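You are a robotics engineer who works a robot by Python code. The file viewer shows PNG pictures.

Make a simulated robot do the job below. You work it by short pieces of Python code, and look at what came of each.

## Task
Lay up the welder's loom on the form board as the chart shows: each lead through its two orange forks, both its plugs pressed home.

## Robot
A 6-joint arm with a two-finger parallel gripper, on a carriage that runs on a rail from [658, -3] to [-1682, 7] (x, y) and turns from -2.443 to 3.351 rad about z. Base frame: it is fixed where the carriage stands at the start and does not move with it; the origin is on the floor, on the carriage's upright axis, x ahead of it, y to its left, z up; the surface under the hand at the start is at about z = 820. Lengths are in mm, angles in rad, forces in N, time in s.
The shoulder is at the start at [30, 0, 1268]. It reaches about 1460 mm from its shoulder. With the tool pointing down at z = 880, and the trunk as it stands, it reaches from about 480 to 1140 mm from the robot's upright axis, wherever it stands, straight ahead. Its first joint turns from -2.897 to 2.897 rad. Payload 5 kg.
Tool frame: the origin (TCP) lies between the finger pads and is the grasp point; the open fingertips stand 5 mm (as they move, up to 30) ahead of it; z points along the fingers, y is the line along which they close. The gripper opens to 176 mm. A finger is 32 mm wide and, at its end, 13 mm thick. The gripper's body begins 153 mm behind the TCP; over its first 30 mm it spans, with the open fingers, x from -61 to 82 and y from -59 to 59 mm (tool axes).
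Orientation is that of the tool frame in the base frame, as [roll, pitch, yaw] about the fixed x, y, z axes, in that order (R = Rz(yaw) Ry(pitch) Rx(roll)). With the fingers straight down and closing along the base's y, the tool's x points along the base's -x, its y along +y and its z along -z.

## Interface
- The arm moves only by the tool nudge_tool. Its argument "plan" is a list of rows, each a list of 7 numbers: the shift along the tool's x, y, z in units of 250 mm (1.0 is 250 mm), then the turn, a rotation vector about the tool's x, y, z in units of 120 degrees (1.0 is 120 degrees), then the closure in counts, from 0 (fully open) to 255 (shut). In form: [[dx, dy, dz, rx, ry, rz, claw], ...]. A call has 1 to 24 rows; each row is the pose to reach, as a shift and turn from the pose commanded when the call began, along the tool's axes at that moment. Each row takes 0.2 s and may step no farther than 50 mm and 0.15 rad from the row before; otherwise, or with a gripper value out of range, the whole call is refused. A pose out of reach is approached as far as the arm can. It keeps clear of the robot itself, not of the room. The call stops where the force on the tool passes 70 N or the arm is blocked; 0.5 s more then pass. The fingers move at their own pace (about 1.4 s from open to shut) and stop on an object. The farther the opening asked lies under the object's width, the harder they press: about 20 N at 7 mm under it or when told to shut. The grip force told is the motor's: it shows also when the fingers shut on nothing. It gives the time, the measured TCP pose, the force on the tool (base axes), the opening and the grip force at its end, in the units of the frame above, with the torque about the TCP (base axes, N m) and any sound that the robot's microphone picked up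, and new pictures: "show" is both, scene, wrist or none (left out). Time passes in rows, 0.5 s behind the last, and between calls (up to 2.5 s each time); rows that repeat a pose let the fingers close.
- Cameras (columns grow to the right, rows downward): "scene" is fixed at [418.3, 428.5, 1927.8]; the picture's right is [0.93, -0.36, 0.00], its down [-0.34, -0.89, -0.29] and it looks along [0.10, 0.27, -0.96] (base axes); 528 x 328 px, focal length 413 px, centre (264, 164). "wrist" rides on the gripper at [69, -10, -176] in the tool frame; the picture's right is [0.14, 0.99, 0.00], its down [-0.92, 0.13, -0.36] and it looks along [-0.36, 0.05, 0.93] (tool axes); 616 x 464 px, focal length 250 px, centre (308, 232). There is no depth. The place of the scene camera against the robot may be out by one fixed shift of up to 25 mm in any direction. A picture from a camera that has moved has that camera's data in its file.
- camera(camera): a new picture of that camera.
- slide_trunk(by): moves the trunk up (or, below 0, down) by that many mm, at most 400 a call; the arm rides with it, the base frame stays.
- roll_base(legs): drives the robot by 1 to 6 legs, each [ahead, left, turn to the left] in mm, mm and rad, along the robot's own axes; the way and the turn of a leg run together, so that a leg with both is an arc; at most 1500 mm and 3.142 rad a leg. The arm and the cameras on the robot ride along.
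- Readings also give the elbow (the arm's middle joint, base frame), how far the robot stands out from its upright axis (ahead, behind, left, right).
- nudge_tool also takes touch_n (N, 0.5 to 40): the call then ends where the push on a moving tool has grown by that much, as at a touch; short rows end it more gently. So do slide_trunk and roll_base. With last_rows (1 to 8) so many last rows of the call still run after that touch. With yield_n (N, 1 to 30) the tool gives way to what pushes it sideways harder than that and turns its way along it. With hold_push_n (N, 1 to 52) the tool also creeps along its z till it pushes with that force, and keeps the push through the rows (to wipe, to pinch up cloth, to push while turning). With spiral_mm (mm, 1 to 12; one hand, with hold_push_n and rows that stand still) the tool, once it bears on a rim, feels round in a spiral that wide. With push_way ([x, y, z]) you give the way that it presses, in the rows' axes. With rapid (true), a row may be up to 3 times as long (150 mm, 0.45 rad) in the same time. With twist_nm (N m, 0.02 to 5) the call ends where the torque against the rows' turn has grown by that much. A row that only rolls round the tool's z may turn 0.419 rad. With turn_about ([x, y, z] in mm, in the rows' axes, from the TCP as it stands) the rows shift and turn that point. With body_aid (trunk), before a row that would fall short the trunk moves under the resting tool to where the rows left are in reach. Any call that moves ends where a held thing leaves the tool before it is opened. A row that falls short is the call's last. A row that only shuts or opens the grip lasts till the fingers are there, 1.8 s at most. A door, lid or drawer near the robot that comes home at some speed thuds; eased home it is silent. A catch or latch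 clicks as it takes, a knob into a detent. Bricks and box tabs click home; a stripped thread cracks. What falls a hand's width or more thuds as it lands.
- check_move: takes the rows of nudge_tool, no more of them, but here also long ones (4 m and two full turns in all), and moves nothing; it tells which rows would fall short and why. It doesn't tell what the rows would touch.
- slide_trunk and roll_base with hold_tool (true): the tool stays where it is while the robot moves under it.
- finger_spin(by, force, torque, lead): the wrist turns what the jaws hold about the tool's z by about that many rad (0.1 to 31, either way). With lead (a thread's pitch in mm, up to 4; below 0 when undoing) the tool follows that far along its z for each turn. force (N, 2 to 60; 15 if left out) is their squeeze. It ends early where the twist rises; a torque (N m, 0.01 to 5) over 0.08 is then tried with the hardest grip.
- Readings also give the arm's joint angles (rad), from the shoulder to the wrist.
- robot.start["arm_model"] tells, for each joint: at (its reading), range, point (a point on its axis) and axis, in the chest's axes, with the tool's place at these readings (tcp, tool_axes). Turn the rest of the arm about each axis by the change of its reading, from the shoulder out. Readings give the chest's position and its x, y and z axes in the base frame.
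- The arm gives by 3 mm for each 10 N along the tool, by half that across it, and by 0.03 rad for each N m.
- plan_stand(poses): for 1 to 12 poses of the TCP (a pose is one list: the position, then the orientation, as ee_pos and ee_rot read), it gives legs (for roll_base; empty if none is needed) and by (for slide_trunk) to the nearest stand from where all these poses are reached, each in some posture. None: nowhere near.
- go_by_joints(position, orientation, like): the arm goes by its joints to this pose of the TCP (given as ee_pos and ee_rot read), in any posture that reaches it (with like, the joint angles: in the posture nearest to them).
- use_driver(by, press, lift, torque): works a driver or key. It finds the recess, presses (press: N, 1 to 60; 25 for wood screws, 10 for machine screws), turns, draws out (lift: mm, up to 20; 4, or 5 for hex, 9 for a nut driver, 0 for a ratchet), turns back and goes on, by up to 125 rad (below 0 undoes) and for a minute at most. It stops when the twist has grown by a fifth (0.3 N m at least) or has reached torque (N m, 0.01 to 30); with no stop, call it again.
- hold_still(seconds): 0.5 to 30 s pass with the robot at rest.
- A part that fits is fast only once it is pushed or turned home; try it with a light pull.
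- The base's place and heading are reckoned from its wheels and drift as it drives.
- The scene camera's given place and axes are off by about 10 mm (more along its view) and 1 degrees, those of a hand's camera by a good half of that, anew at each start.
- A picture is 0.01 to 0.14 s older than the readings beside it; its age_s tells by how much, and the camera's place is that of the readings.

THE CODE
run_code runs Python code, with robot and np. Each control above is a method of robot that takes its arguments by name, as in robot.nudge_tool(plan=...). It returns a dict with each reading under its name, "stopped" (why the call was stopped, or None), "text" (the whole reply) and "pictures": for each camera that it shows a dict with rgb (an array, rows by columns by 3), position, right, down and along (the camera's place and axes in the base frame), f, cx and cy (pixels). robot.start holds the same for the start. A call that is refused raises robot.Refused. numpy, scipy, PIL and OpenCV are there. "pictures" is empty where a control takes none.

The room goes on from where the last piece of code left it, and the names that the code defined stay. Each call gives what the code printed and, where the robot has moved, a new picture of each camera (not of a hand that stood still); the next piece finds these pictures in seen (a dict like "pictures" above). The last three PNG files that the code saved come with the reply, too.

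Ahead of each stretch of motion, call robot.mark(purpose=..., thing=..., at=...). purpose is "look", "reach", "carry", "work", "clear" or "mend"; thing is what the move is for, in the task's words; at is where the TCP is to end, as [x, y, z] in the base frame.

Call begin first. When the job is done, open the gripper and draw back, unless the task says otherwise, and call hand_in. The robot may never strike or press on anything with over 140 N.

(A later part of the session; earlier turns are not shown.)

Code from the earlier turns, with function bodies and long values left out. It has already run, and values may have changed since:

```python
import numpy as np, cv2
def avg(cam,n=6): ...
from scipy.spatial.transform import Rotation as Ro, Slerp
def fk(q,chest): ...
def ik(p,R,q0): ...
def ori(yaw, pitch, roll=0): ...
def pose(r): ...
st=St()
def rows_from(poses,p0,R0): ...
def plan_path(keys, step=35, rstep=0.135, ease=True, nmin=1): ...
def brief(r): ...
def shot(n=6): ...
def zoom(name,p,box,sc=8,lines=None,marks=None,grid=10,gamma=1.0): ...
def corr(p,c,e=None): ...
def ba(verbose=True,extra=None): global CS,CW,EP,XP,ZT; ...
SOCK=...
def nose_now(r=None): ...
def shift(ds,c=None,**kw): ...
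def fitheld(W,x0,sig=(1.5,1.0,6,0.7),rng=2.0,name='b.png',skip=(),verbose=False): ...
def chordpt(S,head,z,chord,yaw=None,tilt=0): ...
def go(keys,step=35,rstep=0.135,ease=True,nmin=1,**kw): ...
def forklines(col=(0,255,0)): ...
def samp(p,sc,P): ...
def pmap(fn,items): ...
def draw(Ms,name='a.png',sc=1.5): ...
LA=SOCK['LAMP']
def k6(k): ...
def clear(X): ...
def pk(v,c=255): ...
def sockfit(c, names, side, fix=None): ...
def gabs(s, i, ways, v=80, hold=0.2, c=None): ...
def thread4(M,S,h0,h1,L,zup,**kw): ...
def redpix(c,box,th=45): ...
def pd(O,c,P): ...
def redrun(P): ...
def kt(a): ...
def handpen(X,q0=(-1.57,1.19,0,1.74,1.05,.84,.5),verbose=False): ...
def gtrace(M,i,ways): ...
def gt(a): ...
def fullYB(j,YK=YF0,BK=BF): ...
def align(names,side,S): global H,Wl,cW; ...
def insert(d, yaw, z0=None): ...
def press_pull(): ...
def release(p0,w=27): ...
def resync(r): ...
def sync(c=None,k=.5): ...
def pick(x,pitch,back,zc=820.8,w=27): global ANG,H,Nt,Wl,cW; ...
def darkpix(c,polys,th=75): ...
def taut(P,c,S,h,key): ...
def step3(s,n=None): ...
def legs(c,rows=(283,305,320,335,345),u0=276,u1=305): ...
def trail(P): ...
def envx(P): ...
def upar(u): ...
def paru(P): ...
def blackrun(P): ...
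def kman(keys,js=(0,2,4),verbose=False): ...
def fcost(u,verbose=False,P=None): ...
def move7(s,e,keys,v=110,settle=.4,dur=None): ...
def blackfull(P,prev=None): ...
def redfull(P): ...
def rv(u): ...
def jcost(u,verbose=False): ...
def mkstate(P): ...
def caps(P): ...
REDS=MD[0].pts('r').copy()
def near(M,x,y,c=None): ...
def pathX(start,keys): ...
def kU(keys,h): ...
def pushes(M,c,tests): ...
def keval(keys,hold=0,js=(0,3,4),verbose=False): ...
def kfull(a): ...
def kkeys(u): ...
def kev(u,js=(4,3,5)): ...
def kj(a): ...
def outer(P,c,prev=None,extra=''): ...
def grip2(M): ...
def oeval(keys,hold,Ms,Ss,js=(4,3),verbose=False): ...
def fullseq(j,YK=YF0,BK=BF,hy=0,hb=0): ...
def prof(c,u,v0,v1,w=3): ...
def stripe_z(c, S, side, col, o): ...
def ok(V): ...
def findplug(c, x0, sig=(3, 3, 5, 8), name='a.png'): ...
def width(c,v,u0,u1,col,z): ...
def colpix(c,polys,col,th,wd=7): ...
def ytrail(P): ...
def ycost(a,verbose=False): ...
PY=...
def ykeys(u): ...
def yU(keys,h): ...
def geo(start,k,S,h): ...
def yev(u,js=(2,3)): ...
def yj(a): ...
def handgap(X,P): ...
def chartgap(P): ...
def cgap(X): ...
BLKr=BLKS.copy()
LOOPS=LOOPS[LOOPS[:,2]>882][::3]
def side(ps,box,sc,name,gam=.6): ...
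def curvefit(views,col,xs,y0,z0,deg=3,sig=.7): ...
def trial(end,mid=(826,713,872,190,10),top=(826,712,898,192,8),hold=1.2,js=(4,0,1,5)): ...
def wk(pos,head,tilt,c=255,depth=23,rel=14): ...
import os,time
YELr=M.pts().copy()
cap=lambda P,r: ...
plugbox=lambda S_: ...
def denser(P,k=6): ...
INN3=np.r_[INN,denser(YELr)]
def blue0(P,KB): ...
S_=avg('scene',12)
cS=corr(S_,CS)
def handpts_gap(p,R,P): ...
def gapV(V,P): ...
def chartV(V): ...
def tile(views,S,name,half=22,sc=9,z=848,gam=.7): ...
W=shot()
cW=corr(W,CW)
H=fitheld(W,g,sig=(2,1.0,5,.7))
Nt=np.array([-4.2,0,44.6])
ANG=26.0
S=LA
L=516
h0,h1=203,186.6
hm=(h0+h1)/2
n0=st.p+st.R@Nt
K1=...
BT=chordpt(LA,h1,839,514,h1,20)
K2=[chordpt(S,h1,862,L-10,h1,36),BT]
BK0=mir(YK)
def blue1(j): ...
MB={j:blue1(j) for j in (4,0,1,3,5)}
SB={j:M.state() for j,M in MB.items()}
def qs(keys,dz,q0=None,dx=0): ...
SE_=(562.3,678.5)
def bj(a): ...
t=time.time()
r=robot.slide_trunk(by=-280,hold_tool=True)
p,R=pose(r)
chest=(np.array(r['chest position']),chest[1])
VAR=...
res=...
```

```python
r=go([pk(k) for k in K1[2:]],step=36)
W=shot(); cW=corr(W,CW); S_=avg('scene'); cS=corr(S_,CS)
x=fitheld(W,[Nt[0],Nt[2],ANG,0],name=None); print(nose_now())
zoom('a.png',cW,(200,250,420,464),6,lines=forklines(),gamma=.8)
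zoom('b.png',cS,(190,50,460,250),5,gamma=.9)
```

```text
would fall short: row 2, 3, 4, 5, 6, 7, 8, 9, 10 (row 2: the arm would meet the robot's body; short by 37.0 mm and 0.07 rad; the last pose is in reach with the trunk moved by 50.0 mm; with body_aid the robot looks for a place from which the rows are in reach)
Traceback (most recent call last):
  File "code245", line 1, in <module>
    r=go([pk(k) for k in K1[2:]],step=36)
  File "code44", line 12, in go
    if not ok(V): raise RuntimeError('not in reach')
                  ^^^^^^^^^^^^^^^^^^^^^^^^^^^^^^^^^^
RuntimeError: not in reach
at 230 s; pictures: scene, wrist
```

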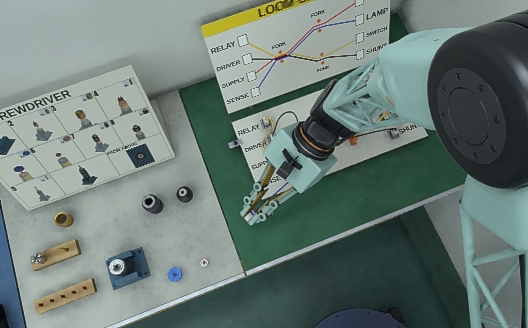

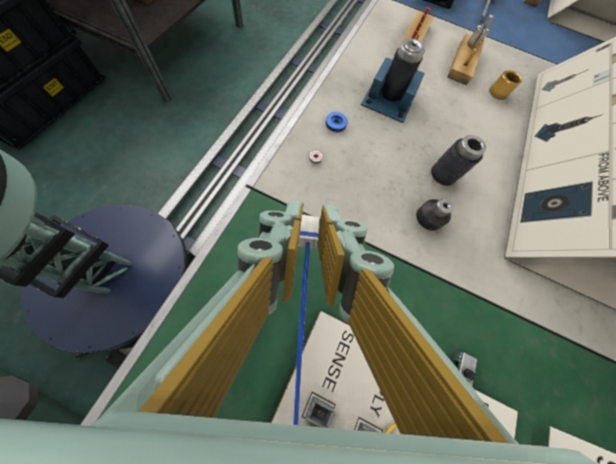

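```python
def chk(keys,step=36):
    V=plan_path(keys,step); V=V[np.unique(np.linspace(0,len(V)-1,min(24,len(V))).round().astype(int))]
    rows=np.array(rows_from([(v[:3],ori(v[3],v[4],v[6]),v[5]) for v in V],st.p,st.R),float)
    return robot.check_move(plan=rows.tolist())['text'],V
def q_of(p,R): 
    q,e=ik(p,R,np.array(st.last['joint angles'])); return q,fk(q,chest)[2]
for d in ([0,0,10],[0,0,30],[0,0,-30],[0,30,0],[0,-30,0],[-30,0,0],[30,0,0],[0,60,30],[0,120,60],[100,0,30],[200,0,30]):
    t,V=chk([(st.p+d,st.yaw,st.pitch,255)],step=500); q,el=q_of(V[-1][:3],st.R); print(d,q.round(2),t[:150])
kk=VAR['A']+[[*SE_,852,180,90]]
for k in K1[2:]+K2+kk:
    K_=pk(k); rows=rows_from([(K_[0],ori(K_[1],K_[2],K_[4]),255)],st.p,st.R); t=robot.check_move(plan=rows)['text']; q,el=q_of(K_[0],ori(K_[1],K_[2],K_[4])); print(np.round(k),q.round(2),t[:170])
```

```text
[0, 0, 10] [-1.56  0.76  0.    2.05  0.92  0.9   0.4 ] every row is in reach
[0, 0, 30] [-1.56  0.73  0.    2.05  0.91  0.92  0.43] would fall short: row 1 (row 1: the arm would meet the robot's body; short by 5.0 mm and 0.0 rad; the last pose is in reach with the trunk moved by 50
[0, 0, -30] [-1.56  0.82  0.    2.05  0.96  0.86  0.34] every row is in reach
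[0, 30, 0] [-1.56  0.79  0.    1.98  0.9   0.92  0.44] every row is in reach
[0, -30, 0] [-1.56  0.75  0.    2.12  0.97  0.86  0.33] every row is in reach
[-30, 0, 0] [-1.61  0.77  0.    2.05  0.97  0.88  0.4 ] every row is in reach
[30, 0, 0] [-1.52  0.77  0.    2.05  0.9   0.9   0.38] every row is in reach
[0, 60, 30] [-1.56  0.77  0.    1.91  0.85  0.98  0.52] every row is in reach
[0, 120, 60] [-1.56  0.79  0.    1.75  0.79  1.07  0.64] every row is in reach
[100, 0, 30] [-1.42  0.73  0.    2.03  0.79  0.97  0.4 ] every row is in reach
[200, 0, 30] [-1.28  0.75  0.    1.97  0.67  1.03  0.38] every row is in reach
[410. 614. 995. 199.  32.] [-1.64  0.62  0.    2.01  0.76  0.83  0.68] would fall short: row 1 (row 1: the arm would meet the robot's body; short by 64.0 mm and 0.14 rad; the last pose is in reach with the trunk moved by 150.0 mm; with body_
[ 396.  692. 1013.  191.   42.] [-1.72  0.61  0.    1.88  0.58  0.75  1.08] would fall short: row 1 (row 1: the arm would meet the robot's body; short by 123.0 mm and 0.349 rad; the last pose is in reach with the trunk moved by 150.0 mm; with bod
[383. 727. 978. 187.  52.] [-1.82  0.66  0.    1.82  0.34  0.67  1.42] would fall short: row 1 (row 1: the arm would meet the robot's body; short by 137.0 mm and 0.524 rad; the last pose is in reach with the trunk moved by 150.0 mm; with bod
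[371. 726. 888. 187.  60.] [-1.9   0.77  0.    1.82  0.13  0.54  1.66] would fall short: row 1 (row 1: the arm would meet the robot's body; short by 129.0 mm and 0.611 rad; the last pose is in reach with the trunk moved by 50.0 mm; with body
[356. 724. 846. 187.  36.] [-1.72  0.86  0.    1.86  0.94  0.62  0.76] every row is in reach
[345. 723. 829. 187.  20.] [-1.62  0.97  0.    1.84  1.19  0.84  0.45] every row is in reach
[412 665 852 192  22   0] [-1.55  0.91  0.    1.94  1.05  0.85  0.39] every row is in reach
[470 655 855 176  18   0] [-1.42  0.89  0.    2.1   1.34  0.83  0.2 ] every row is in reach
[555 655 857 165  25   0] [-1.34  0.83  0.    2.18  1.43  0.69  0.21] every row is in reach
[625 648 866 168  62   0] [-1.58  0.7   0.    2.11  0.11  0.33  1.68] would fall short: row 1 (row 1: the arm would meet the robot's body; short by 149.0 mm and 0.663 rad; the last pose is in reach with the trunk moved by 50.0 mm; with body
[588 654 860 175  80   0] [-1.81  0.76  0.    2.03  2.58 -0.51 -0.74] would fall short: row 1 (row 1: the arm would meet the robot's body; short by 141.0 mm and 0.977 rad; the last pose is in reach with the trunk moved by 50.0 mm; with body
[562. 678. 852. 180.  90.] [-1.92  0.83  0.    1.94  2.41 -0.67 -0.59] would fall short: row 1 (row 1: the arm would meet the robot's body; short by 135.0 mm and 1.117 rad; another posture of the arm reaches the last pose; with body_aid the
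at 230 s; pictures: scene, wrist
```

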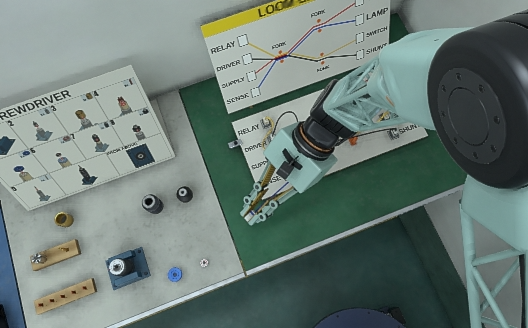

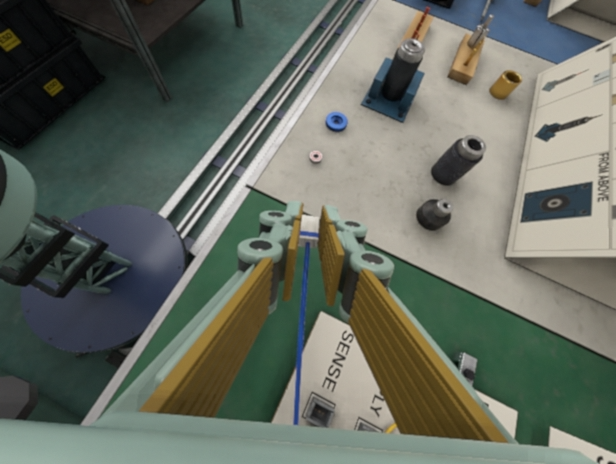

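```python
import re
qn=np.array(st.last['joint angles'])
def rows_q(Q):
    out=[]
    for q in Q: P,Rq,_=fk(np.array(q),chest); out.append((P,Rq,255))
    return rows_from(out,st.p,st.R)
for q1,q4 in ((-1.4,2.05),(-1.5,2.05),(-1.6,2.1),(-1.6,1.85),(-1.7,1.9),(-1.8,1.85),(-1.9,1.85),(-2.0,1.85)):
    q2s=np.arange(.86,.59,-.015); Q=[[qn[0],.86,0,*qn[3:]],[(q1+qn[0])/2,.86,0,(q4+qn[3])/2,*qn[4:]]]+[[q1,a,0,q4,*qn[4:]] for a in q2s]
    t=robot.check_move(plan=rows_q(Q))['text']; m=re.search(r'row (\d+)',t); print(q1,q4,'first short q2',round(q2s[int(m.group(1))-3],3) if m else None,t[t.find('('):][:60])
for dz in (70,90,110,130):
    A=qs([pk(k) for k in K1[2:]+K2],dz); B=qs([pk(k) for k in K1[2:]+K2+kk],dz)[len(A):]
    print(dz,'swing q1,q2',A[A[:,7].argmin(),6:8],'curl q1,q2',B[B[:,7].argmin(),6:8],'q6 min',B[:,10].min(),'end q5,q7',B[-1,[9,11]],'max dq5',abs(np.diff(B[:,9])).max().round(2))
```

```text
-1.4 2.05 first short q2 0.62 (row 19: the arm would meet the robot's body; short by 7.0 m
-1.5 2.05 first short q2 0.68 (row 15: the arm would meet the robot's body; short by 12.0 
-1.6 2.1 first short q2 0.74 (row 11: the arm would meet the robot's body; short by 7.0 m
-1.6 1.85 first short q2 0.74 (row 11: the arm would meet the robot's body; short by 9.0 m
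-1.7 1.9 first short q2 0.77 (row 9: the arm would meet the robot's body; short by 6.0 mm
-1.8 1.85 first short q2 0.77 (row 9: the arm would meet the robot's body; short by 12.0 m
-1.9 1.85 first short q2 0.77 (row 9: the arm would meet the robot's body; short by 8.0 mm
-2.0 1.85 first short q2 0.74 (row 11: the arm would meet the robot's body; short by 10.0 
70 swing q1,q2 [-1.7   0.69] curl q1,q2 [-1.55  0.81] q6 min 0.22 end q5,q7 [-0.81  2.66] max dq5 0.57
90 swing q1,q2 [-1.67  0.72] curl q1,q2 [-1.55  0.84] q6 min 0.19 end q5,q7 [-0.84  2.69] max dq5 0.65
110 swing q1,q2 [-1.67  0.75] curl q1,q2 [-1.55  0.87] q6 min 0.17 end q5,q7 [-0.86  2.72] max dq5 0.76
130 swing q1,q2 [-1.7   0.77] curl q1,q2 [-1.55  0.9 ] q6 min 0.15 end q5,q7 [-0.89  2.75] max dq5 0.88
at 230 s; pictures: scene, wrist
```

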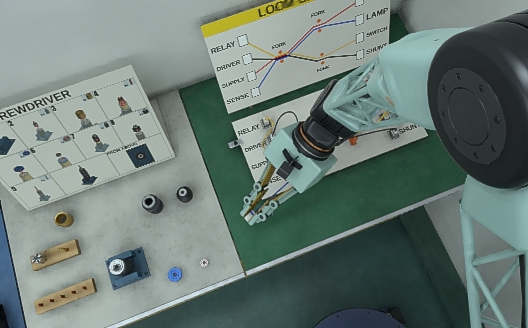

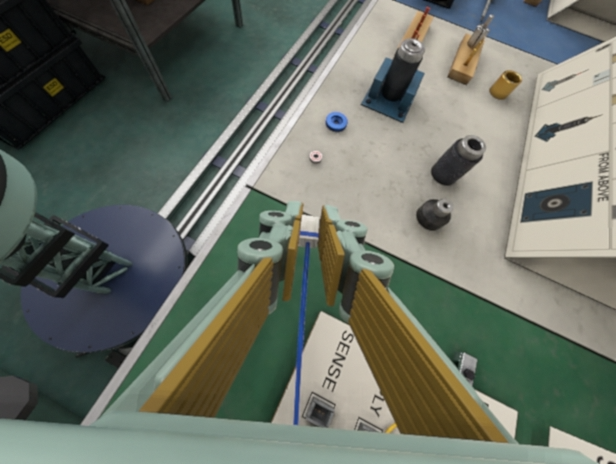

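```python
def q2min(q1): return np.interp(q1,[-2.0,-1.9,-1.8,-1.7,-1.6,-1.5,-1.4],[.755,.785,.785,.78,.75,.695,.63])
sp=st.p.copy(); st.p=sp+[0,0,75]; kup=list(K1[1]); kup[2]+=75
cands={}
for nm,(z1,t1,z2,t2,z3,t3) in {'a':(1028,20,1000,28,912,55),'b':(1025,16,995,26,912,52),'c':(1022,12,992,24,912,50)}.items():
    Kc=[chordpt(S,hm+1,z1,L-12,hm+1,t1),chordpt(S,h1+1.5,z2+14,L-11,h1+1.5,(t1+t2)/2),chordpt(S,h1,z2-25,L-11,h1,t2+6),chordpt(S,h1,z3,L-13,h1,t3)]; cands[nm]=Kc
    A=qs([pk(k) for k in Kc+K2+kk],75); m=A[:,7]-q2min(A[:,6]); print(nm,'margin',m.min().round(3),'at',A[m.argmin(),:5],'q6 min',A[:,10].min())
st.p=sp
def blue2(a):
    j,nm=a; Kc=cands[nm]
    M=blue0(PY[j],[[960,534,850,-3,1],[935,555,918,-1,12],[912,640,962,0,42],[886,760,935,0,78],[*LA,880,0,90],[*LA,853,0,90]]); M.grabB()
    M.move(1,[[*n0[:2],824,195.5,0]],dur=.6,settle=.5); M.move(1,K1[:2],dur=1.,settle=4.); M.move(1,[kup],dur=1.,settle=1.5); M.move(1,Kc,dur=2.,settle=2.); tr=M.tr
    g=min(np.linalg.norm(denser(P,4)[:,None]-LOOPS[None],axis=2).min() for P in tr); a=M.line(); M.move(1,K2,dur=1.1,settle=2.); b=M.line()
    MB[j]=M; SB[j]=M.state(); return f'{nm} {j} loopgap {g:.0f} {a} {b} | '+bj((VAR['A'],0,j))[0]
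for l in pmap(blue2,[(j,nm) for nm in 'ac' for j in (4,0,1,3)]): print(l)
```

```text
a margin 0.039 at [386. 728. 992. 187.  27.] q6 min 0.21
b margin 0.048 at [381. 728. 973. 187.  23.] q6 min 0.21
c margin 0.056 at [377. 727. 959. 187.  19.] q6 min 0.21
a 4 loopgap 3 [[762.0, 868.0]][[736.0, 849.0]] T0.4 [[761.0, 866.0]][[734.0, 853.0]] T2.2 | 920(920)z932 -> b:920/920[573, 696, 930]
a 0 loopgap 3 [[772.0, 886.0]][[758.0, 867.0]] T0.2 [[772.0, 872.0]][[758.0, 847.0]] T1.4 | 854(854)z900 -> b:841/850[543, 752, 915]
a 1 loopgap 3 [[757.0, 876.0]][[728.0, 856.0]] T0.4 [[760.0, 868.0]][[733.0, 853.0]] T2.2 | 920(920)z929 -> b:840/920[584, 748, 951]
a 3 loopgap 10 [[774.0, 902.0]][[760.0, 885.0]] T0.5 [[774.0, 876.0]][[760.0, 851.0]] T2.9 | 852(855)z914 -> b:849/850[549, 746, 926]
c 4 loopgap 4 [[763.0, 868.0]][[737.0, 849.0]] T0.5 [[761.0, 866.0]][[734.0, 852.0]] T2.1 | 920(920)z937 -> b:920/920[575, 684, 936]
c 0 loopgap 3 [[756.0, 880.0]][[726.0, 859.0]] T0.7 [[760.0, 869.0]][[733.0, 854.0]] T2.7 | 920(920)z927 -> b:841/920[581, 747, 951]
c 1 loopgap 3 [[760.0, 874.0]][[732.0, 853.0]] T0.5 [[760.0, 868.0]][[733.0, 853.0]] T2.2 | 920(920)z930 -> b:840/920[583, 749, 951]
c 3 loopgap 4 [[774.0, 901.0]][[760.0, 882.0]] T0.5 [[774.0, 876.0]][[760.0, 851.0]] T3.1 | 852(855)z913 -> b:849/850[549, 746, 926]
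at 230 s; pictures: none, as the robot has not moved
```

```python
DZ=85
sp=st.p.copy(); st.p=sp+[0,0,DZ]; kup=list(K1[1]); kup[2]+=DZ
def mk(z1,t1,z2,t2,z3,t3,sl):
    return [chordpt(S,198,z1,L-sl,198,t1),chordpt(S,191.5,z2,L-sl,191.5,t2),chordpt(S,h1+.7,z2-22,L-sl,h1+.7,t2+1),chordpt(S,h1,z3,L-11,h1,t3),chordpt(S,h1,912,L-13,h1,56)]
cands={'d':mk(1045,22,1052,23,975,35,7),'e':mk(1055,20,1068,19,975,35,7),'f':mk(1035,25,1040,26,975,37,6),'g':mk(1062,18,1080,16,975,35,6)}
for nm,Kc in cands.items():
    A=qs([pk(k) for k in Kc+K2+kk],DZ); m=A[:,7]-q2min(A[:,6]); print(nm,'margin',m.min().round(3),'at',A[m.argmin(),:5],'q6 min',A[:,10].min())
st.p=sp
for l in pmap(blue2,[(j,nm) for nm in 'defg' for j in (4,1)]): print(l)
```

```text
d margin 0.026 at [ 432.  640. 1071.  198.   42.] q6 min 0.2
e margin 0.032 at [ 437.  608. 1058.  200.   43.] q6 min 0.2
f margin 0.01 at [ 424.  644. 1062.  197.   39.] q6 min 0.2
g margin 0.043 at [ 439.  633. 1082.  199.   45.] q6 min 0.2
d 4 loopgap 6 [[772.0, 869.0]][[758.0, 849.0]] T0.2 [[771.0, 867.0]][[756.0, 846.0]] T0.6 | 854(855)z895 -> b:839/851[566, 683, 895]
d 1 loopgap 10 [[772.0, 878.0]][[758.0, 858.0]] T0.2 [[771.0, 871.0]][[757.0, 846.0]] T0.8 | 854(855)z899 -> b:840/852[551, 708, 895]
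e 4 loopgap 11 [[772.0, 870.0]][[758.0, 850.0]] T0.2 [[771.0, 867.0]][[756.0, 846.0]] T0.6 | 854(855)z895 -> b:839/851[566, 683, 895]
e 1 loopgap 16 [[772.0, 879.0]][[758.0, 858.0]] T0.2 [[771.0, 871.0]][[757.0, 846.0]] T0.8 | 854(855)z899 -> b:840/852[551, 708, 895]
f 4 loopgap 3 [[772.0, 869.0]][[758.0, 849.0]] T0.2 [[771.0, 867.0]][[756.0, 846.0]] T0.6 | 854(855)z895 -> b:839/851[567, 683, 895]
f 1 loopgap 8 [[772.0, 878.0]][[757.0, 858.0]] T0.1 [[771.0, 871.0]][[757.0, 846.0]] T0.8 | 854(855)z899 -> b:840/852[551, 708, 895]
g 4 loopgap 16 [[772.0, 870.0]][[758.0, 850.0]] T0.2 [[771.0, 867.0]][[756.0, 846.0]] T0.6 | 854(855)z895 -> b:839/851[566, 683, 895]
g 1 loopgap 17 [[772.0, 879.0]][[758.0, 858.0]] T0.2 [[771.0, 871.0]][[757.0, 846.0]] T0.8 | 854(855)z899 -> b:841/852[551, 708, 895]
at 230 s; pictures: none, as the robot has not moved
```

```python
z_before=st.last['chest position'][2]
r=robot.slide_trunk(by=85); st.last=r; brief(r); print(r['chest position'],r['trunk travel left (down, up)'])
st.p=st.p+[0,0,r['chest position'][2]-z_before]; chest=(np.array(r['chest position']),chest[1])
p,R=pose(r); print('err',(p-st.p).round(1),np.degrees(Ro.from_matrix(R@st.R.T).as_rotvec()).round(2))
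Kc=cands['g']
if not r['stopped'] and np.linalg.norm(p-st.p)<4 and ok(plan_path([pk(k) for k in Kc+K2+kk],36)):
    r=go([pk(k) for k in Kc],step=36)
    W=shot(); cW=corr(W,CW); S_=avg('scene'); cS=corr(S_,CS)
    x=fitheld(W,[Nt[0],Nt[2],ANG,0],name=None); print(nose_now())
    zoom('a.png',cW,(200,250,420,464),6,lines=forklines(),gamma=.8)
```

```text
t 231.4 pos [437.5, 595.1, 1044.5] F [1.2, -0.5, -0.1] T [-0.06, 0.04, -0.01] w 15.9 gf 19.8 stop None
[603.9, -2.2, 1291.8] [-258.0, 92.0]
err [ 0.8 -1.1 -2. ] [ 0.02  0.01 -0.11]
t 234.1 pos [371.2, 725.9, 932.2] F [0.7, -0.2, -0.1] T [0.07, 0.03, 0.02] w 15.9 gf 19.4 stop None
   > joints allow a turn about the tool's z of: [1.571, -4.363]
   err [ 0.  -0.1 -1.3] [-0.11  0.12  0.04] q [-1.868, 0.878, 0.0, 1.834, 0.339, 0.429, 1.435]
held [-4.7 45.3 25.7 -0. ]
[369.1 725.6 887.5]
at 234 s; pictures: scene, wrist, a.png
```

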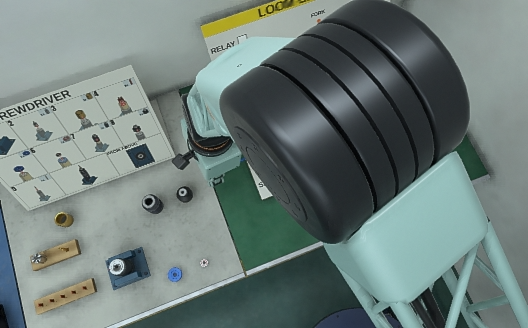

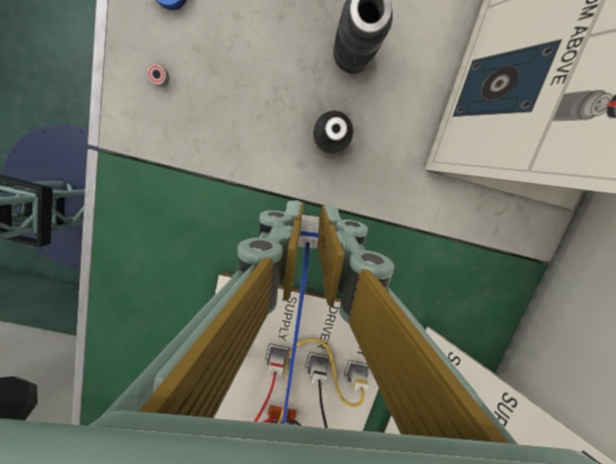

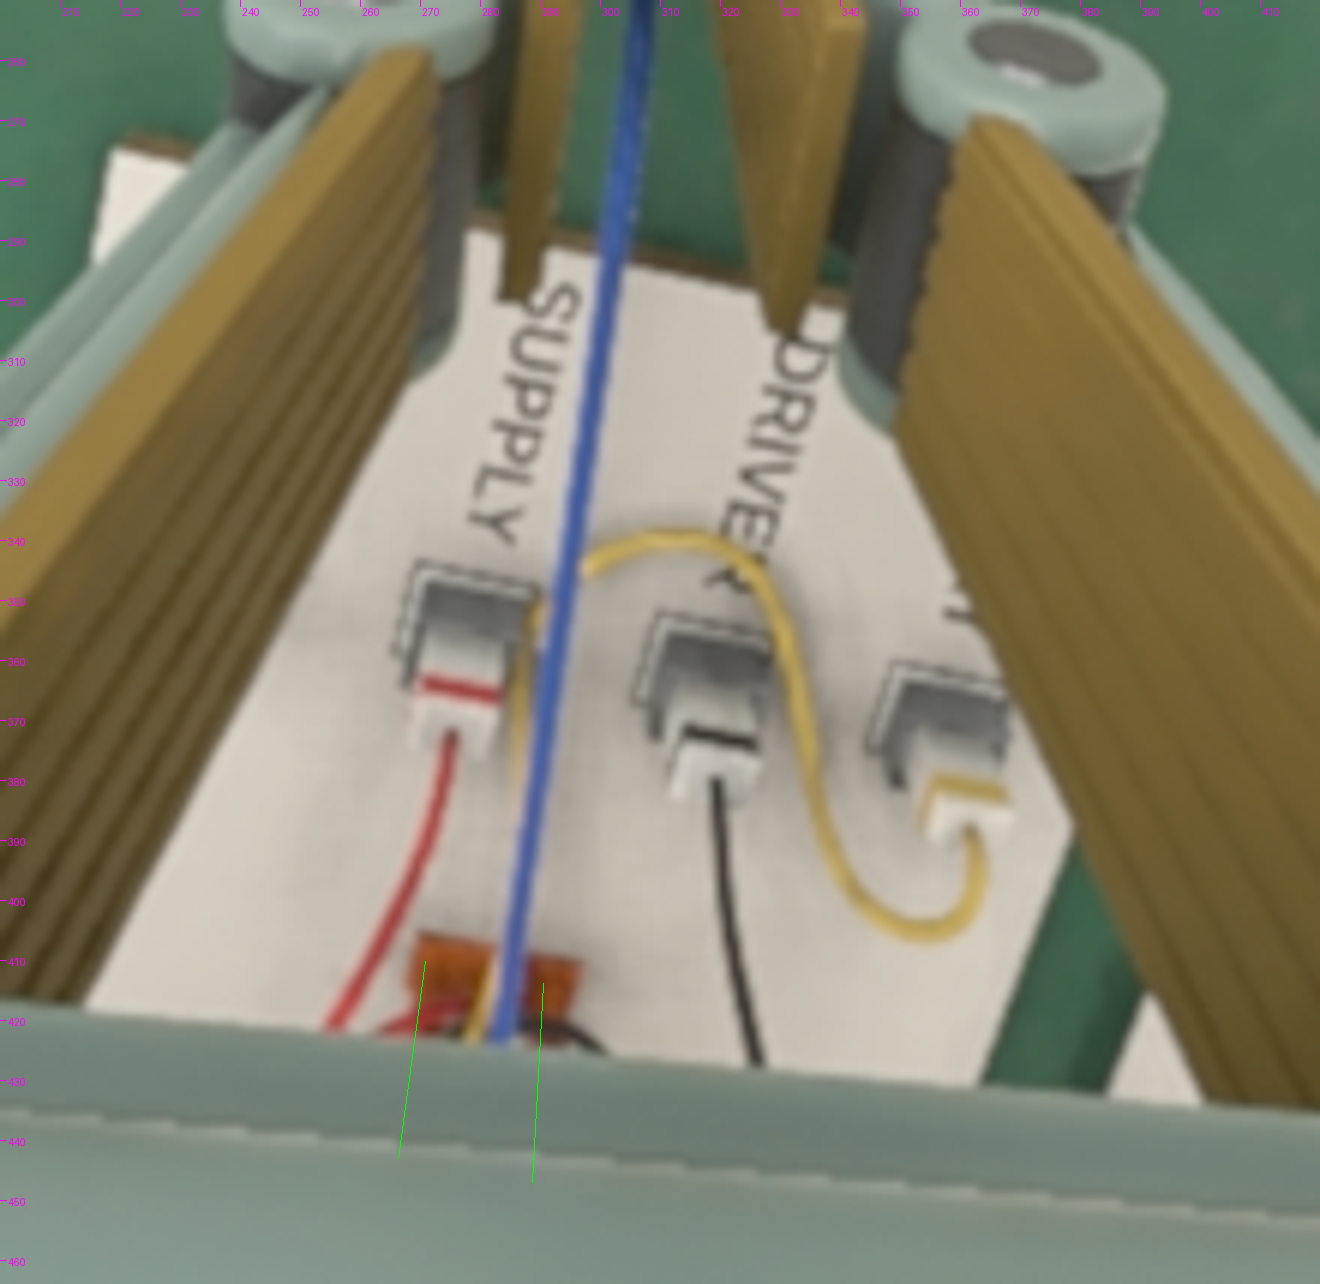

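```python
WLft=cW
robot.mark(purpose='carry',thing='blue lead, down into the first orange fork',at=list(np.round(pk(BT)[0],1)))
r=go([pk(k) for k in K2],step=22)
W=shot(); cW=corr(W,CW); S_=avg('scene',10); cS=corr(S_,CS); print(nose_now())
zoom('b.png',cS,(190,50,460,250),5,gamma=.9)
print(ok(plan_path([pk(k) for k in kk],24)))
```

```text
t 235.8 pos [374.2, 728.4, 864.6] F [1.3, 0.0, 0.5] T [0.05, 0.02, -0.05] w 15.9 gf 19.6 stop None
   > joints allow a turn about the tool's z of: [2.618, -3.316]
   err [1.2 2.1 0.2] [ 0.44 -0.   -0.4 ] q [-1.62, 1.093, 0.0, 1.806, 1.271, 0.812, 0.326]
[346.4 725.6 829.6]
True
at 236 s; pictures: scene, wrist, b.png
```

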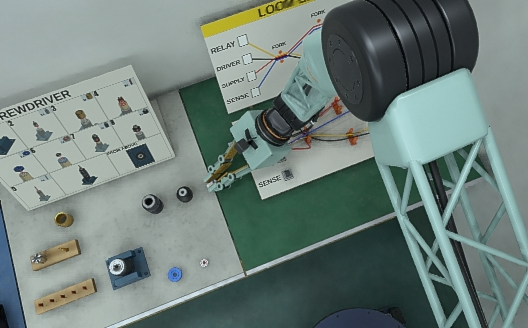

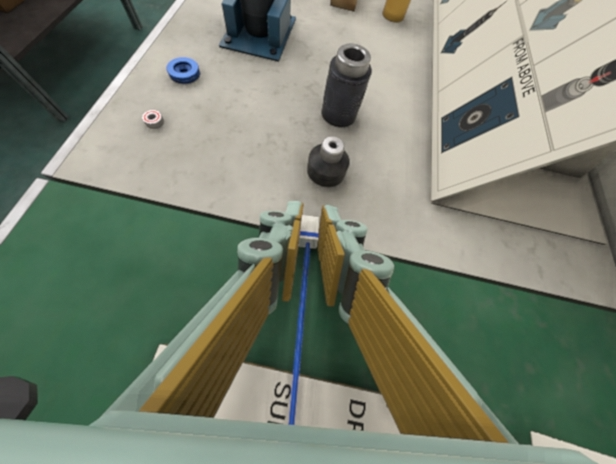

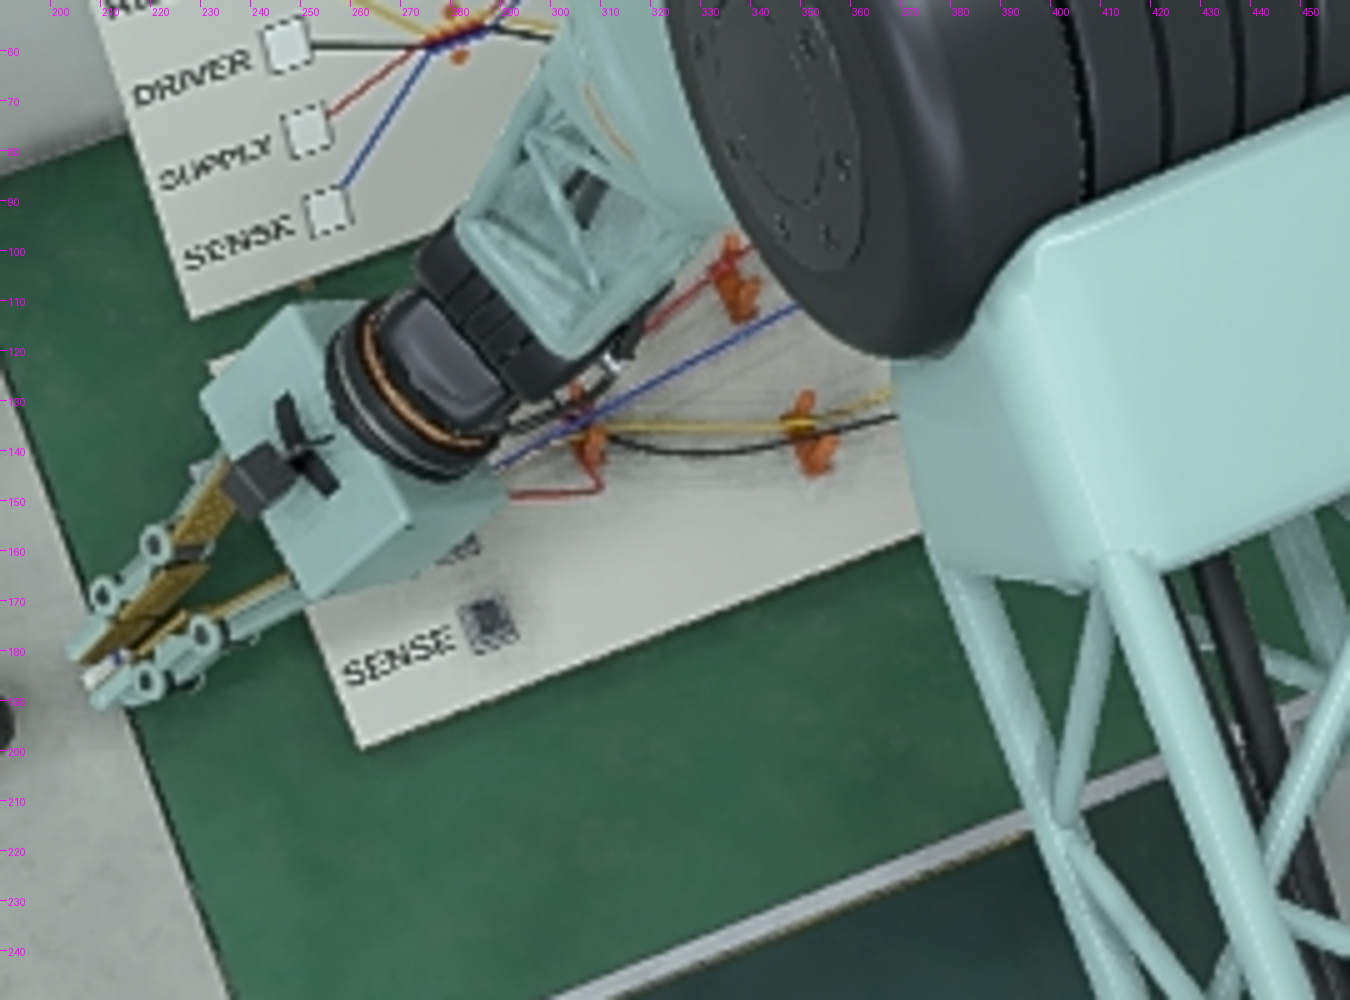

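```python
kk=VAR['A']+[[562.3,678.0,853,180,90]]
robot.mark(purpose='carry',thing="blue lead's left plug, to the SENSE socket",at=list(np.round(pk(kk[-1])[0],1)))
r=go([pk(k) for k in kk],step=25,rstep=.125)
d=align(['SENSE','SUPPLY','DRIVER'],-1,SOCK['SENSE']); print(d,H)
zoom('b.png',cW,(230,140,480,380),5,lines=forklines(),gamma=.8)
```

```text
t 241.1 pos [540.5, 679.6, 891.6] F [0.0, -0.5, -1.4] T [0.02, -0.01, -0.01] w 15.9 gf 19.4 stop None
   > joints allow a turn about the tool's z of: [0.349, -5.585]
   err [1.5 1.6 0.4] [ 0.18 -0.36 -0.17] q [-1.922, 0.951, 0.0, 1.922, -0.834, 0.602, 2.688]
held [-4.8 46.8 26.5  0. ]
nose [565.1 679.3 853.8] cmd [562.3 678.  853. ] sock (array([ 1.96,  0.82, 11.14, 13.3 ]), np.float64(-11.9)) socket-nose [-1.7 -1.2]
[-1.70611522 -1.21051349] [-4.78966961 46.83057747 26.47853949  0.000012  ]
at 241 s; pictures: scene, wrist, a.png, b.png
```

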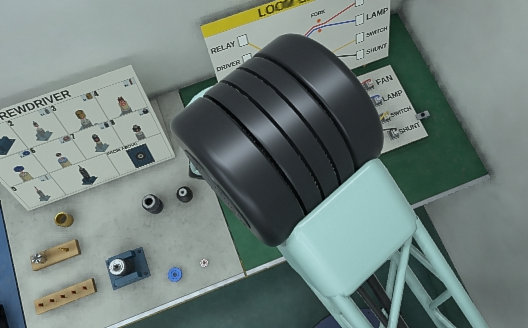

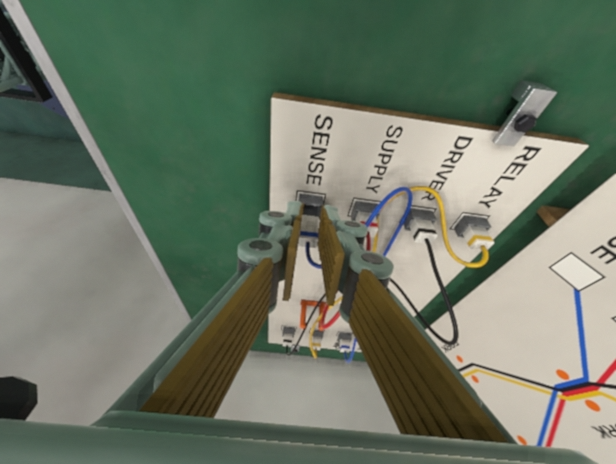

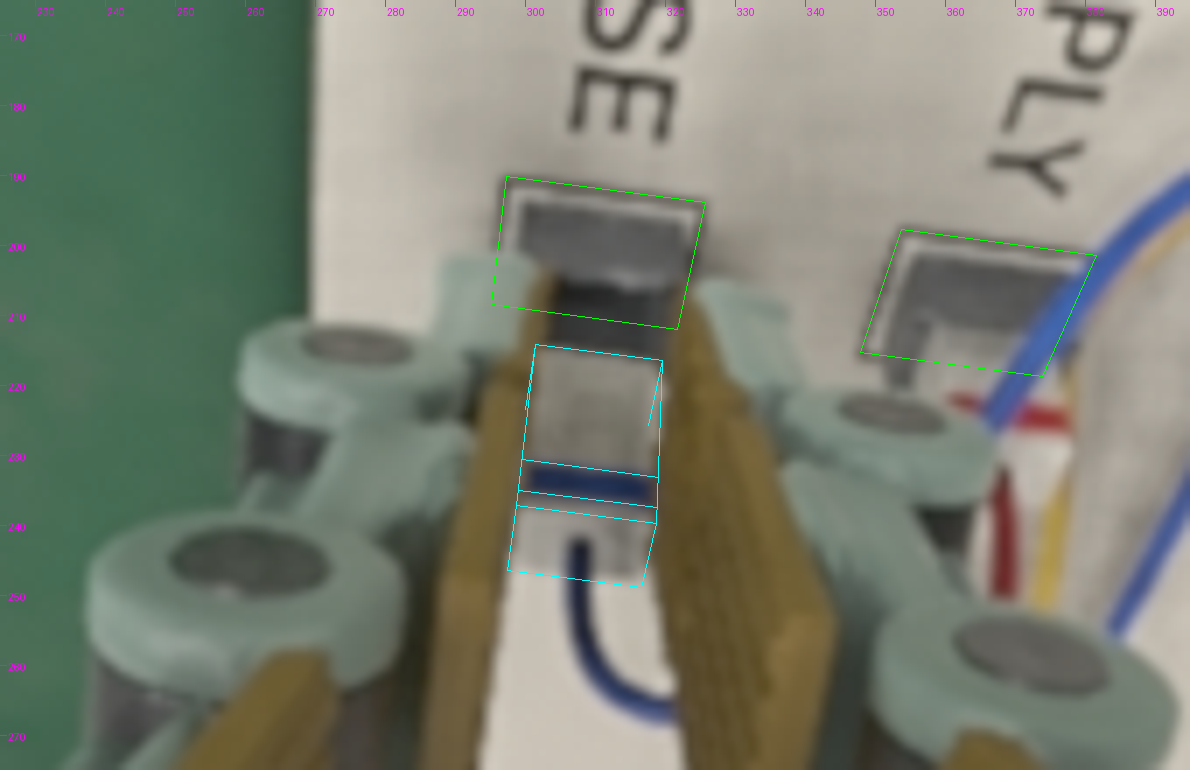

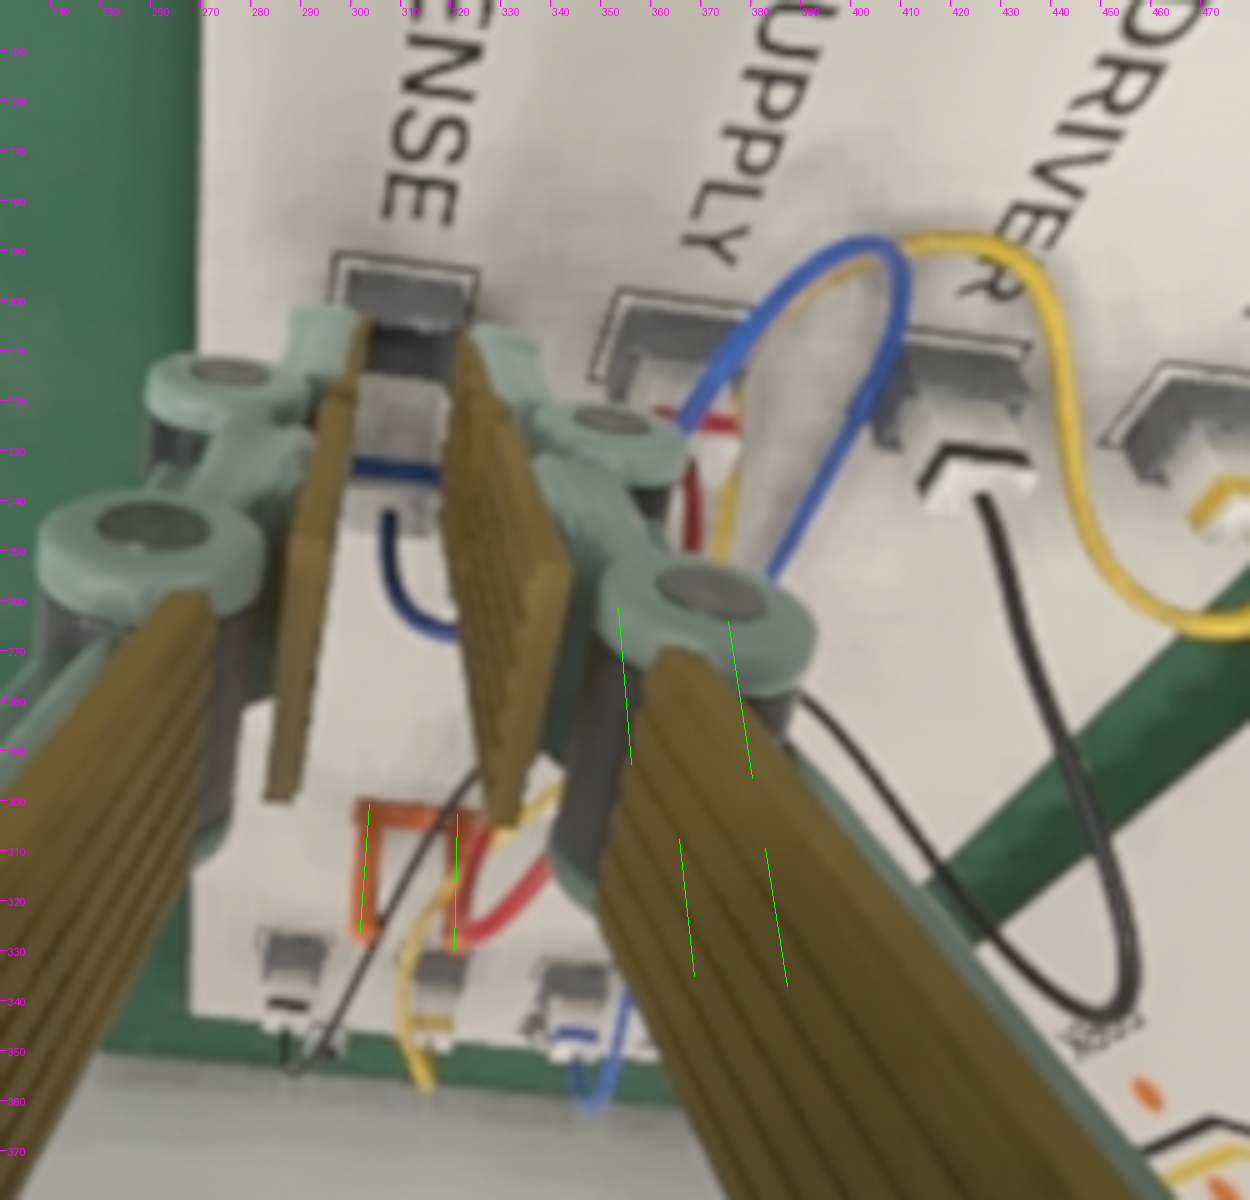

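```python
WS=corr(shot(20),CW)
zoom('a.png',WS,(275,318,365,368),14,gamma=.8)
def prof(c,S,side,zs,ch):
    g=cv2.GaussianBlur(c['rgb'].astype(float),(0,0),.4)
    return np.array([samp(c,g[...,ch],np.array([[S[0]+side*6,S[1]+t,z] for t in np.linspace(-5,5,7)])).mean() for z in zs])
zs=np.arange(822,868,2.)
print(zs)
for n,ch in(('SHUNT',1),('SWITCH',2),('LAMP',0)):
    S_2=np.array(SOCK[n])+[-1.5,.5]; print(n,prof(WS,S_2,-1,zs,ch).round(), stripe_z(WS,SOCK[n],-1,{'SHUNT':'k','SWITCH':'y','LAMP':'b'}[n],[-1.5,.5]))
```

```text
[822. 824. 826. 828. 830. 832. 834. 836. 838. 840. 842. 844. 846. 848. 850. 852. 854. 856. 858. 860. 862. 864. 866.]
SHUNT [165. 160. 153. 136. 104.  78.  72.  75.  77.  78.  89. 110. 128. 144. 154. 140.  92.  66. 115. 163. 166. 141.  97.] 832.3
SWITCH [ 97.  99. 102.  99.  84.  67.  65.  69.  70.  72.  80.  96. 110. 126. 134. 129. 106.  78.  80. 115. 143. 138. 102.] 833.7
LAMP [168. 162. 152. 131. 101.  80.  77.  77.  78.  79.  92. 118. 139. 155. 162. 144.  98.  79. 126. 172. 171. 135.  82.] 832.2
at 241 s; pictures: a.png
```

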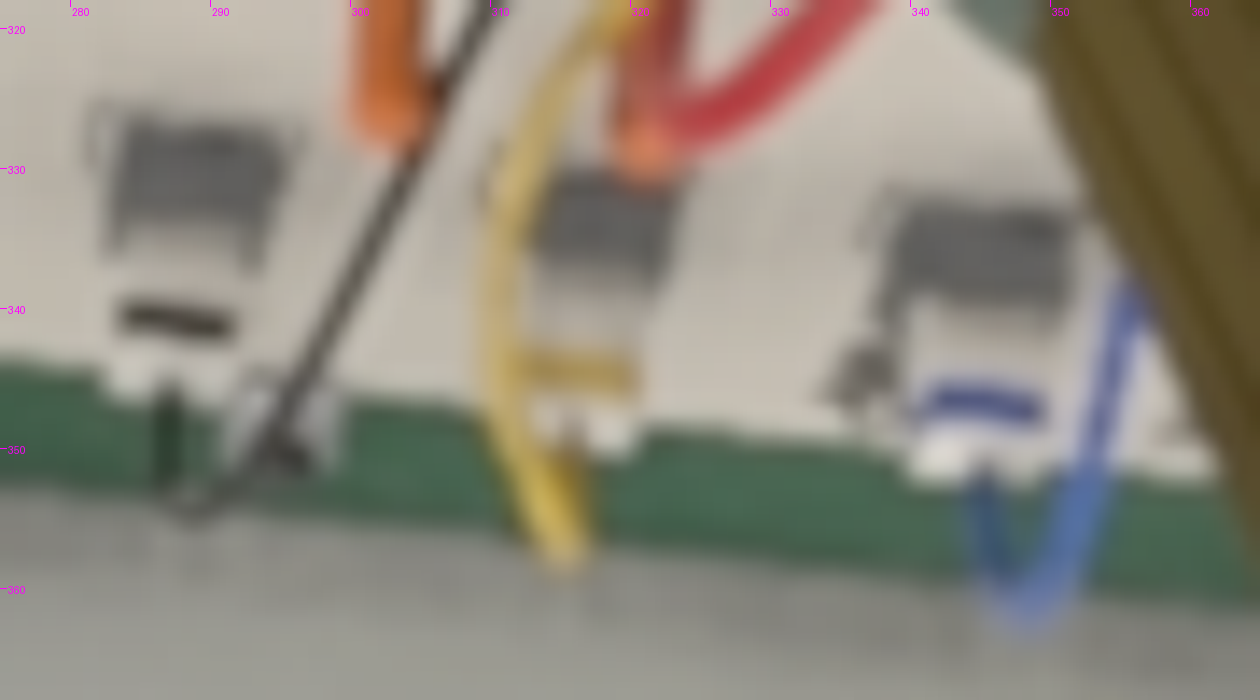

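```python
robot.mark(purpose='work',thing="blue lead's left plug, pressed home in SENSE",at=[540.0,678.8,871.0])
r,x,y,dz=insert(np.array([-0.6,-0.8]),180)
print(r['force'],nose_now())
if nose_now()[2]<839.8 and abs(r['force'][0])<3.5 and abs(r['force'][1])<3.5:
    sn,r=press_pull(); print('snap',sn)
W=shot(); cW=corr(W,CW); o=sockfit(cW,['SENSE','SUPPLY','DRIVER'],-1,fix=(11.7,13.6)); print(o)
print('stripe z',[(n,stripe_z(cW,SOCK[n],-1,c,o[0])) for n,c in(('SENSE','b'),('SUPPLY','r'),('DRIVER','k'),('RELAY','y'))])
zoom('a.png',cW,(265,165,505,300),6,gamma=.7)
```

```text
t 242.6 pos [539.2, 678.3, 878.7] F [-0.2, 4.9, -2.6] T [0.25, 0.08, 0.13] w 15.9 gf 19.5 stop stopped in row 5: the force on the tool changed by as much as was asked; the commanded pose now lies on the row's line, as far along as the tool got
   > joints allow a turn about the tool's z of: [0.175, -5.585]
   > stopped in row 5: the force on the tool changed by as much as was asked; the commanded pose now lies on the row's line, as far along as the tool got
   err [0. 0. 0.] [0.49 0.16 0.03] q [-1.922, 0.967, 0.0, 1.927, -0.866, 0.576, 2.723]
   nose [562.4 678.6 840.4]
[-0.2, 4.9, -2.6] [562.4 678.6 840.4]
(array([ 0.3 ,  1.81, 11.25, 13.46]), np.float64(-8.5))
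stripe z [('SENSE', np.float64(839.7)), ('SUPPLY', np.float64(833.8)), ('DRIVER', np.float64(832.6)), ('RELAY', np.float64(832.2))]
at 243 s; pictures: scene, wrist, a.png
```

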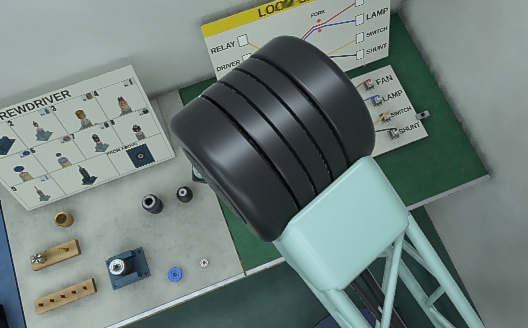

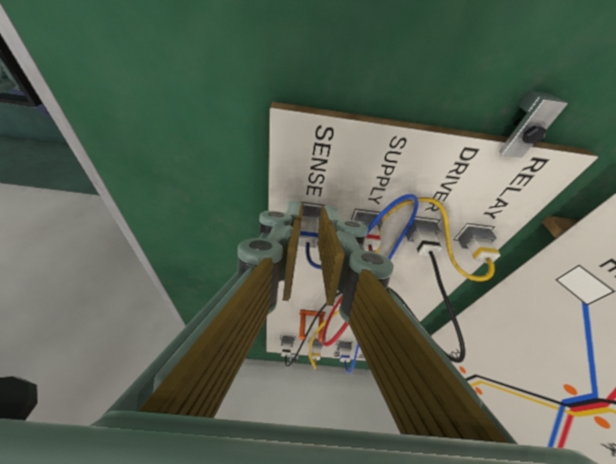

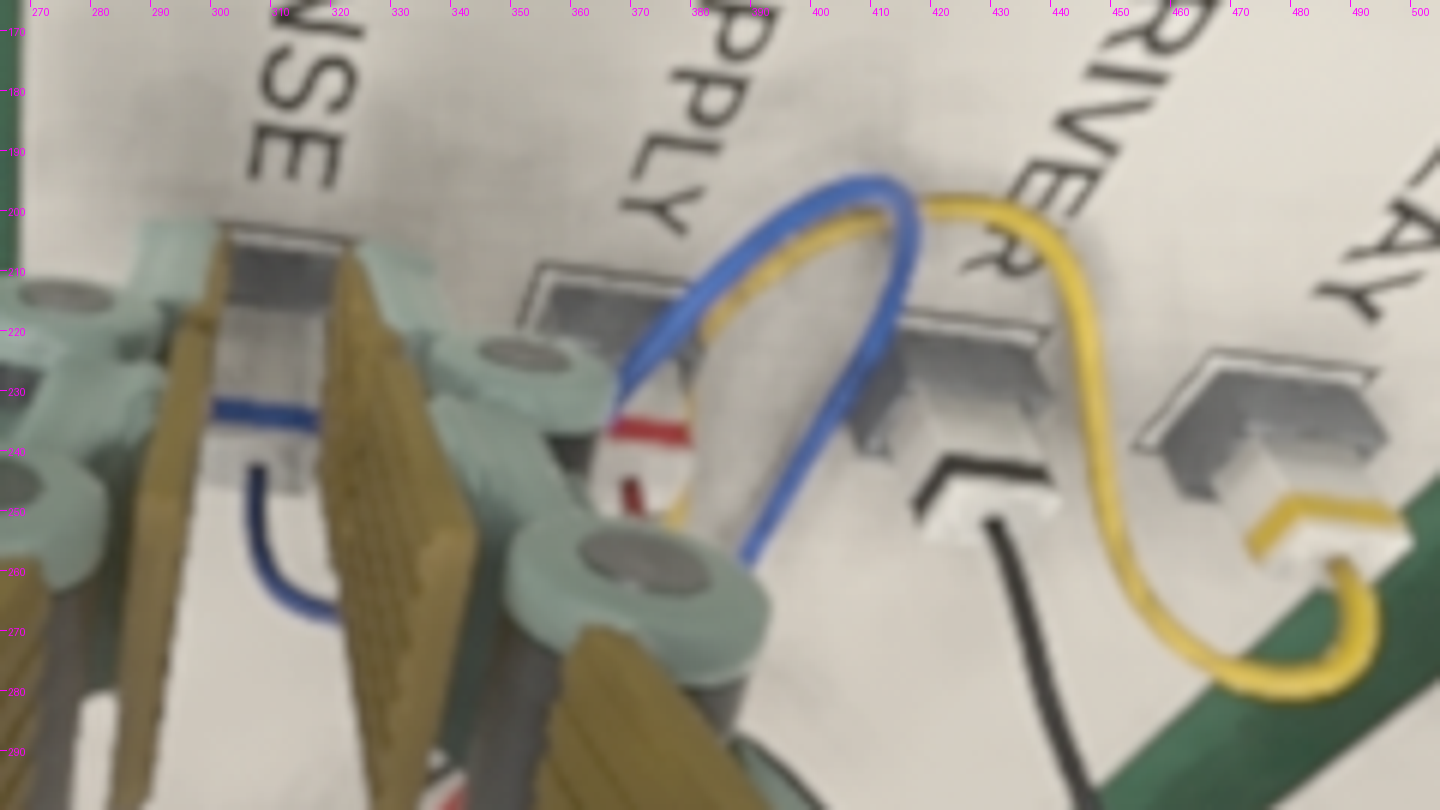

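```python
r=shift([[0,1.4,-1],[0,1.6,-3.5],[0,1.6,-6],[0,1.6,-8.5],[0,1.6,-11],[0,1.6,-13],[0,1.6,-15]],touch_n=22); sn='snap' in r['text']; print(sn)
if sn:
    f=r['force'][2]; up=(max(f,0)+6.5)*.36; r=shift([[0,0,up/2],[0,0,up],[0,0,up]])
W=shot(); cW=corr(W,CW); o=sockfit(cW,['SENSE','SUPPLY','DRIVER'],-1,fix=(11.7,13.6)); print(o)
print('stripe z',[(n,stripe_z(cW,SOCK[n],-1,c,o[0])) for n,c in(('SENSE','b'),('SUPPLY','r'),('DRIVER','k'),('RELAY','y'))])
zoom('a.png',cW,(265,165,505,300),6,gamma=.7)
```

```text
t 244.2 pos [538.1, 678.6, 871.3] F [-0.9, 0.3, 19.7] T [-0.1, -0.46, 0.02] w 15.9 gf 19.4 stop None
   > joints allow a turn about the tool's z of: [0.175, -5.76]
   > heard: snap
   err [-1.1 -1.3  7.6] [ 0.18 -1.04 -0.23] q [-1.929, 0.984, 0.0, 1.913, -0.867, 0.595, 2.731]
   nose [562.1 678.6 833.5]
True
t 244.9 pos [538.9, 678.6, 872.8] F [-1.2, 1.2, -3.4] T [0.05, 0.16, 0.04] w 15.9 gf 19.8 stop None
   > joints allow a turn about the tool's z of: [0.175, -5.585]
   err [-0.3 -1.3 -0.3] [ 0.24  0.04 -0.03] q [-1.92, 0.976, 0.0, 1.92, -0.857, 0.578, 2.714]
   nose [562.2 678.7 834.5]
(array([ 0.24,  1.66, 11.51, 12.73]), np.float64(-8.4))
stripe z [('SENSE', np.float64(833.7)), ('SUPPLY', np.float64(833.7)), ('DRIVER', np.float64(832.5)), ('RELAY', np.float64(832.0))]
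at 245 s; pictures: scene, wrist, a.png
```

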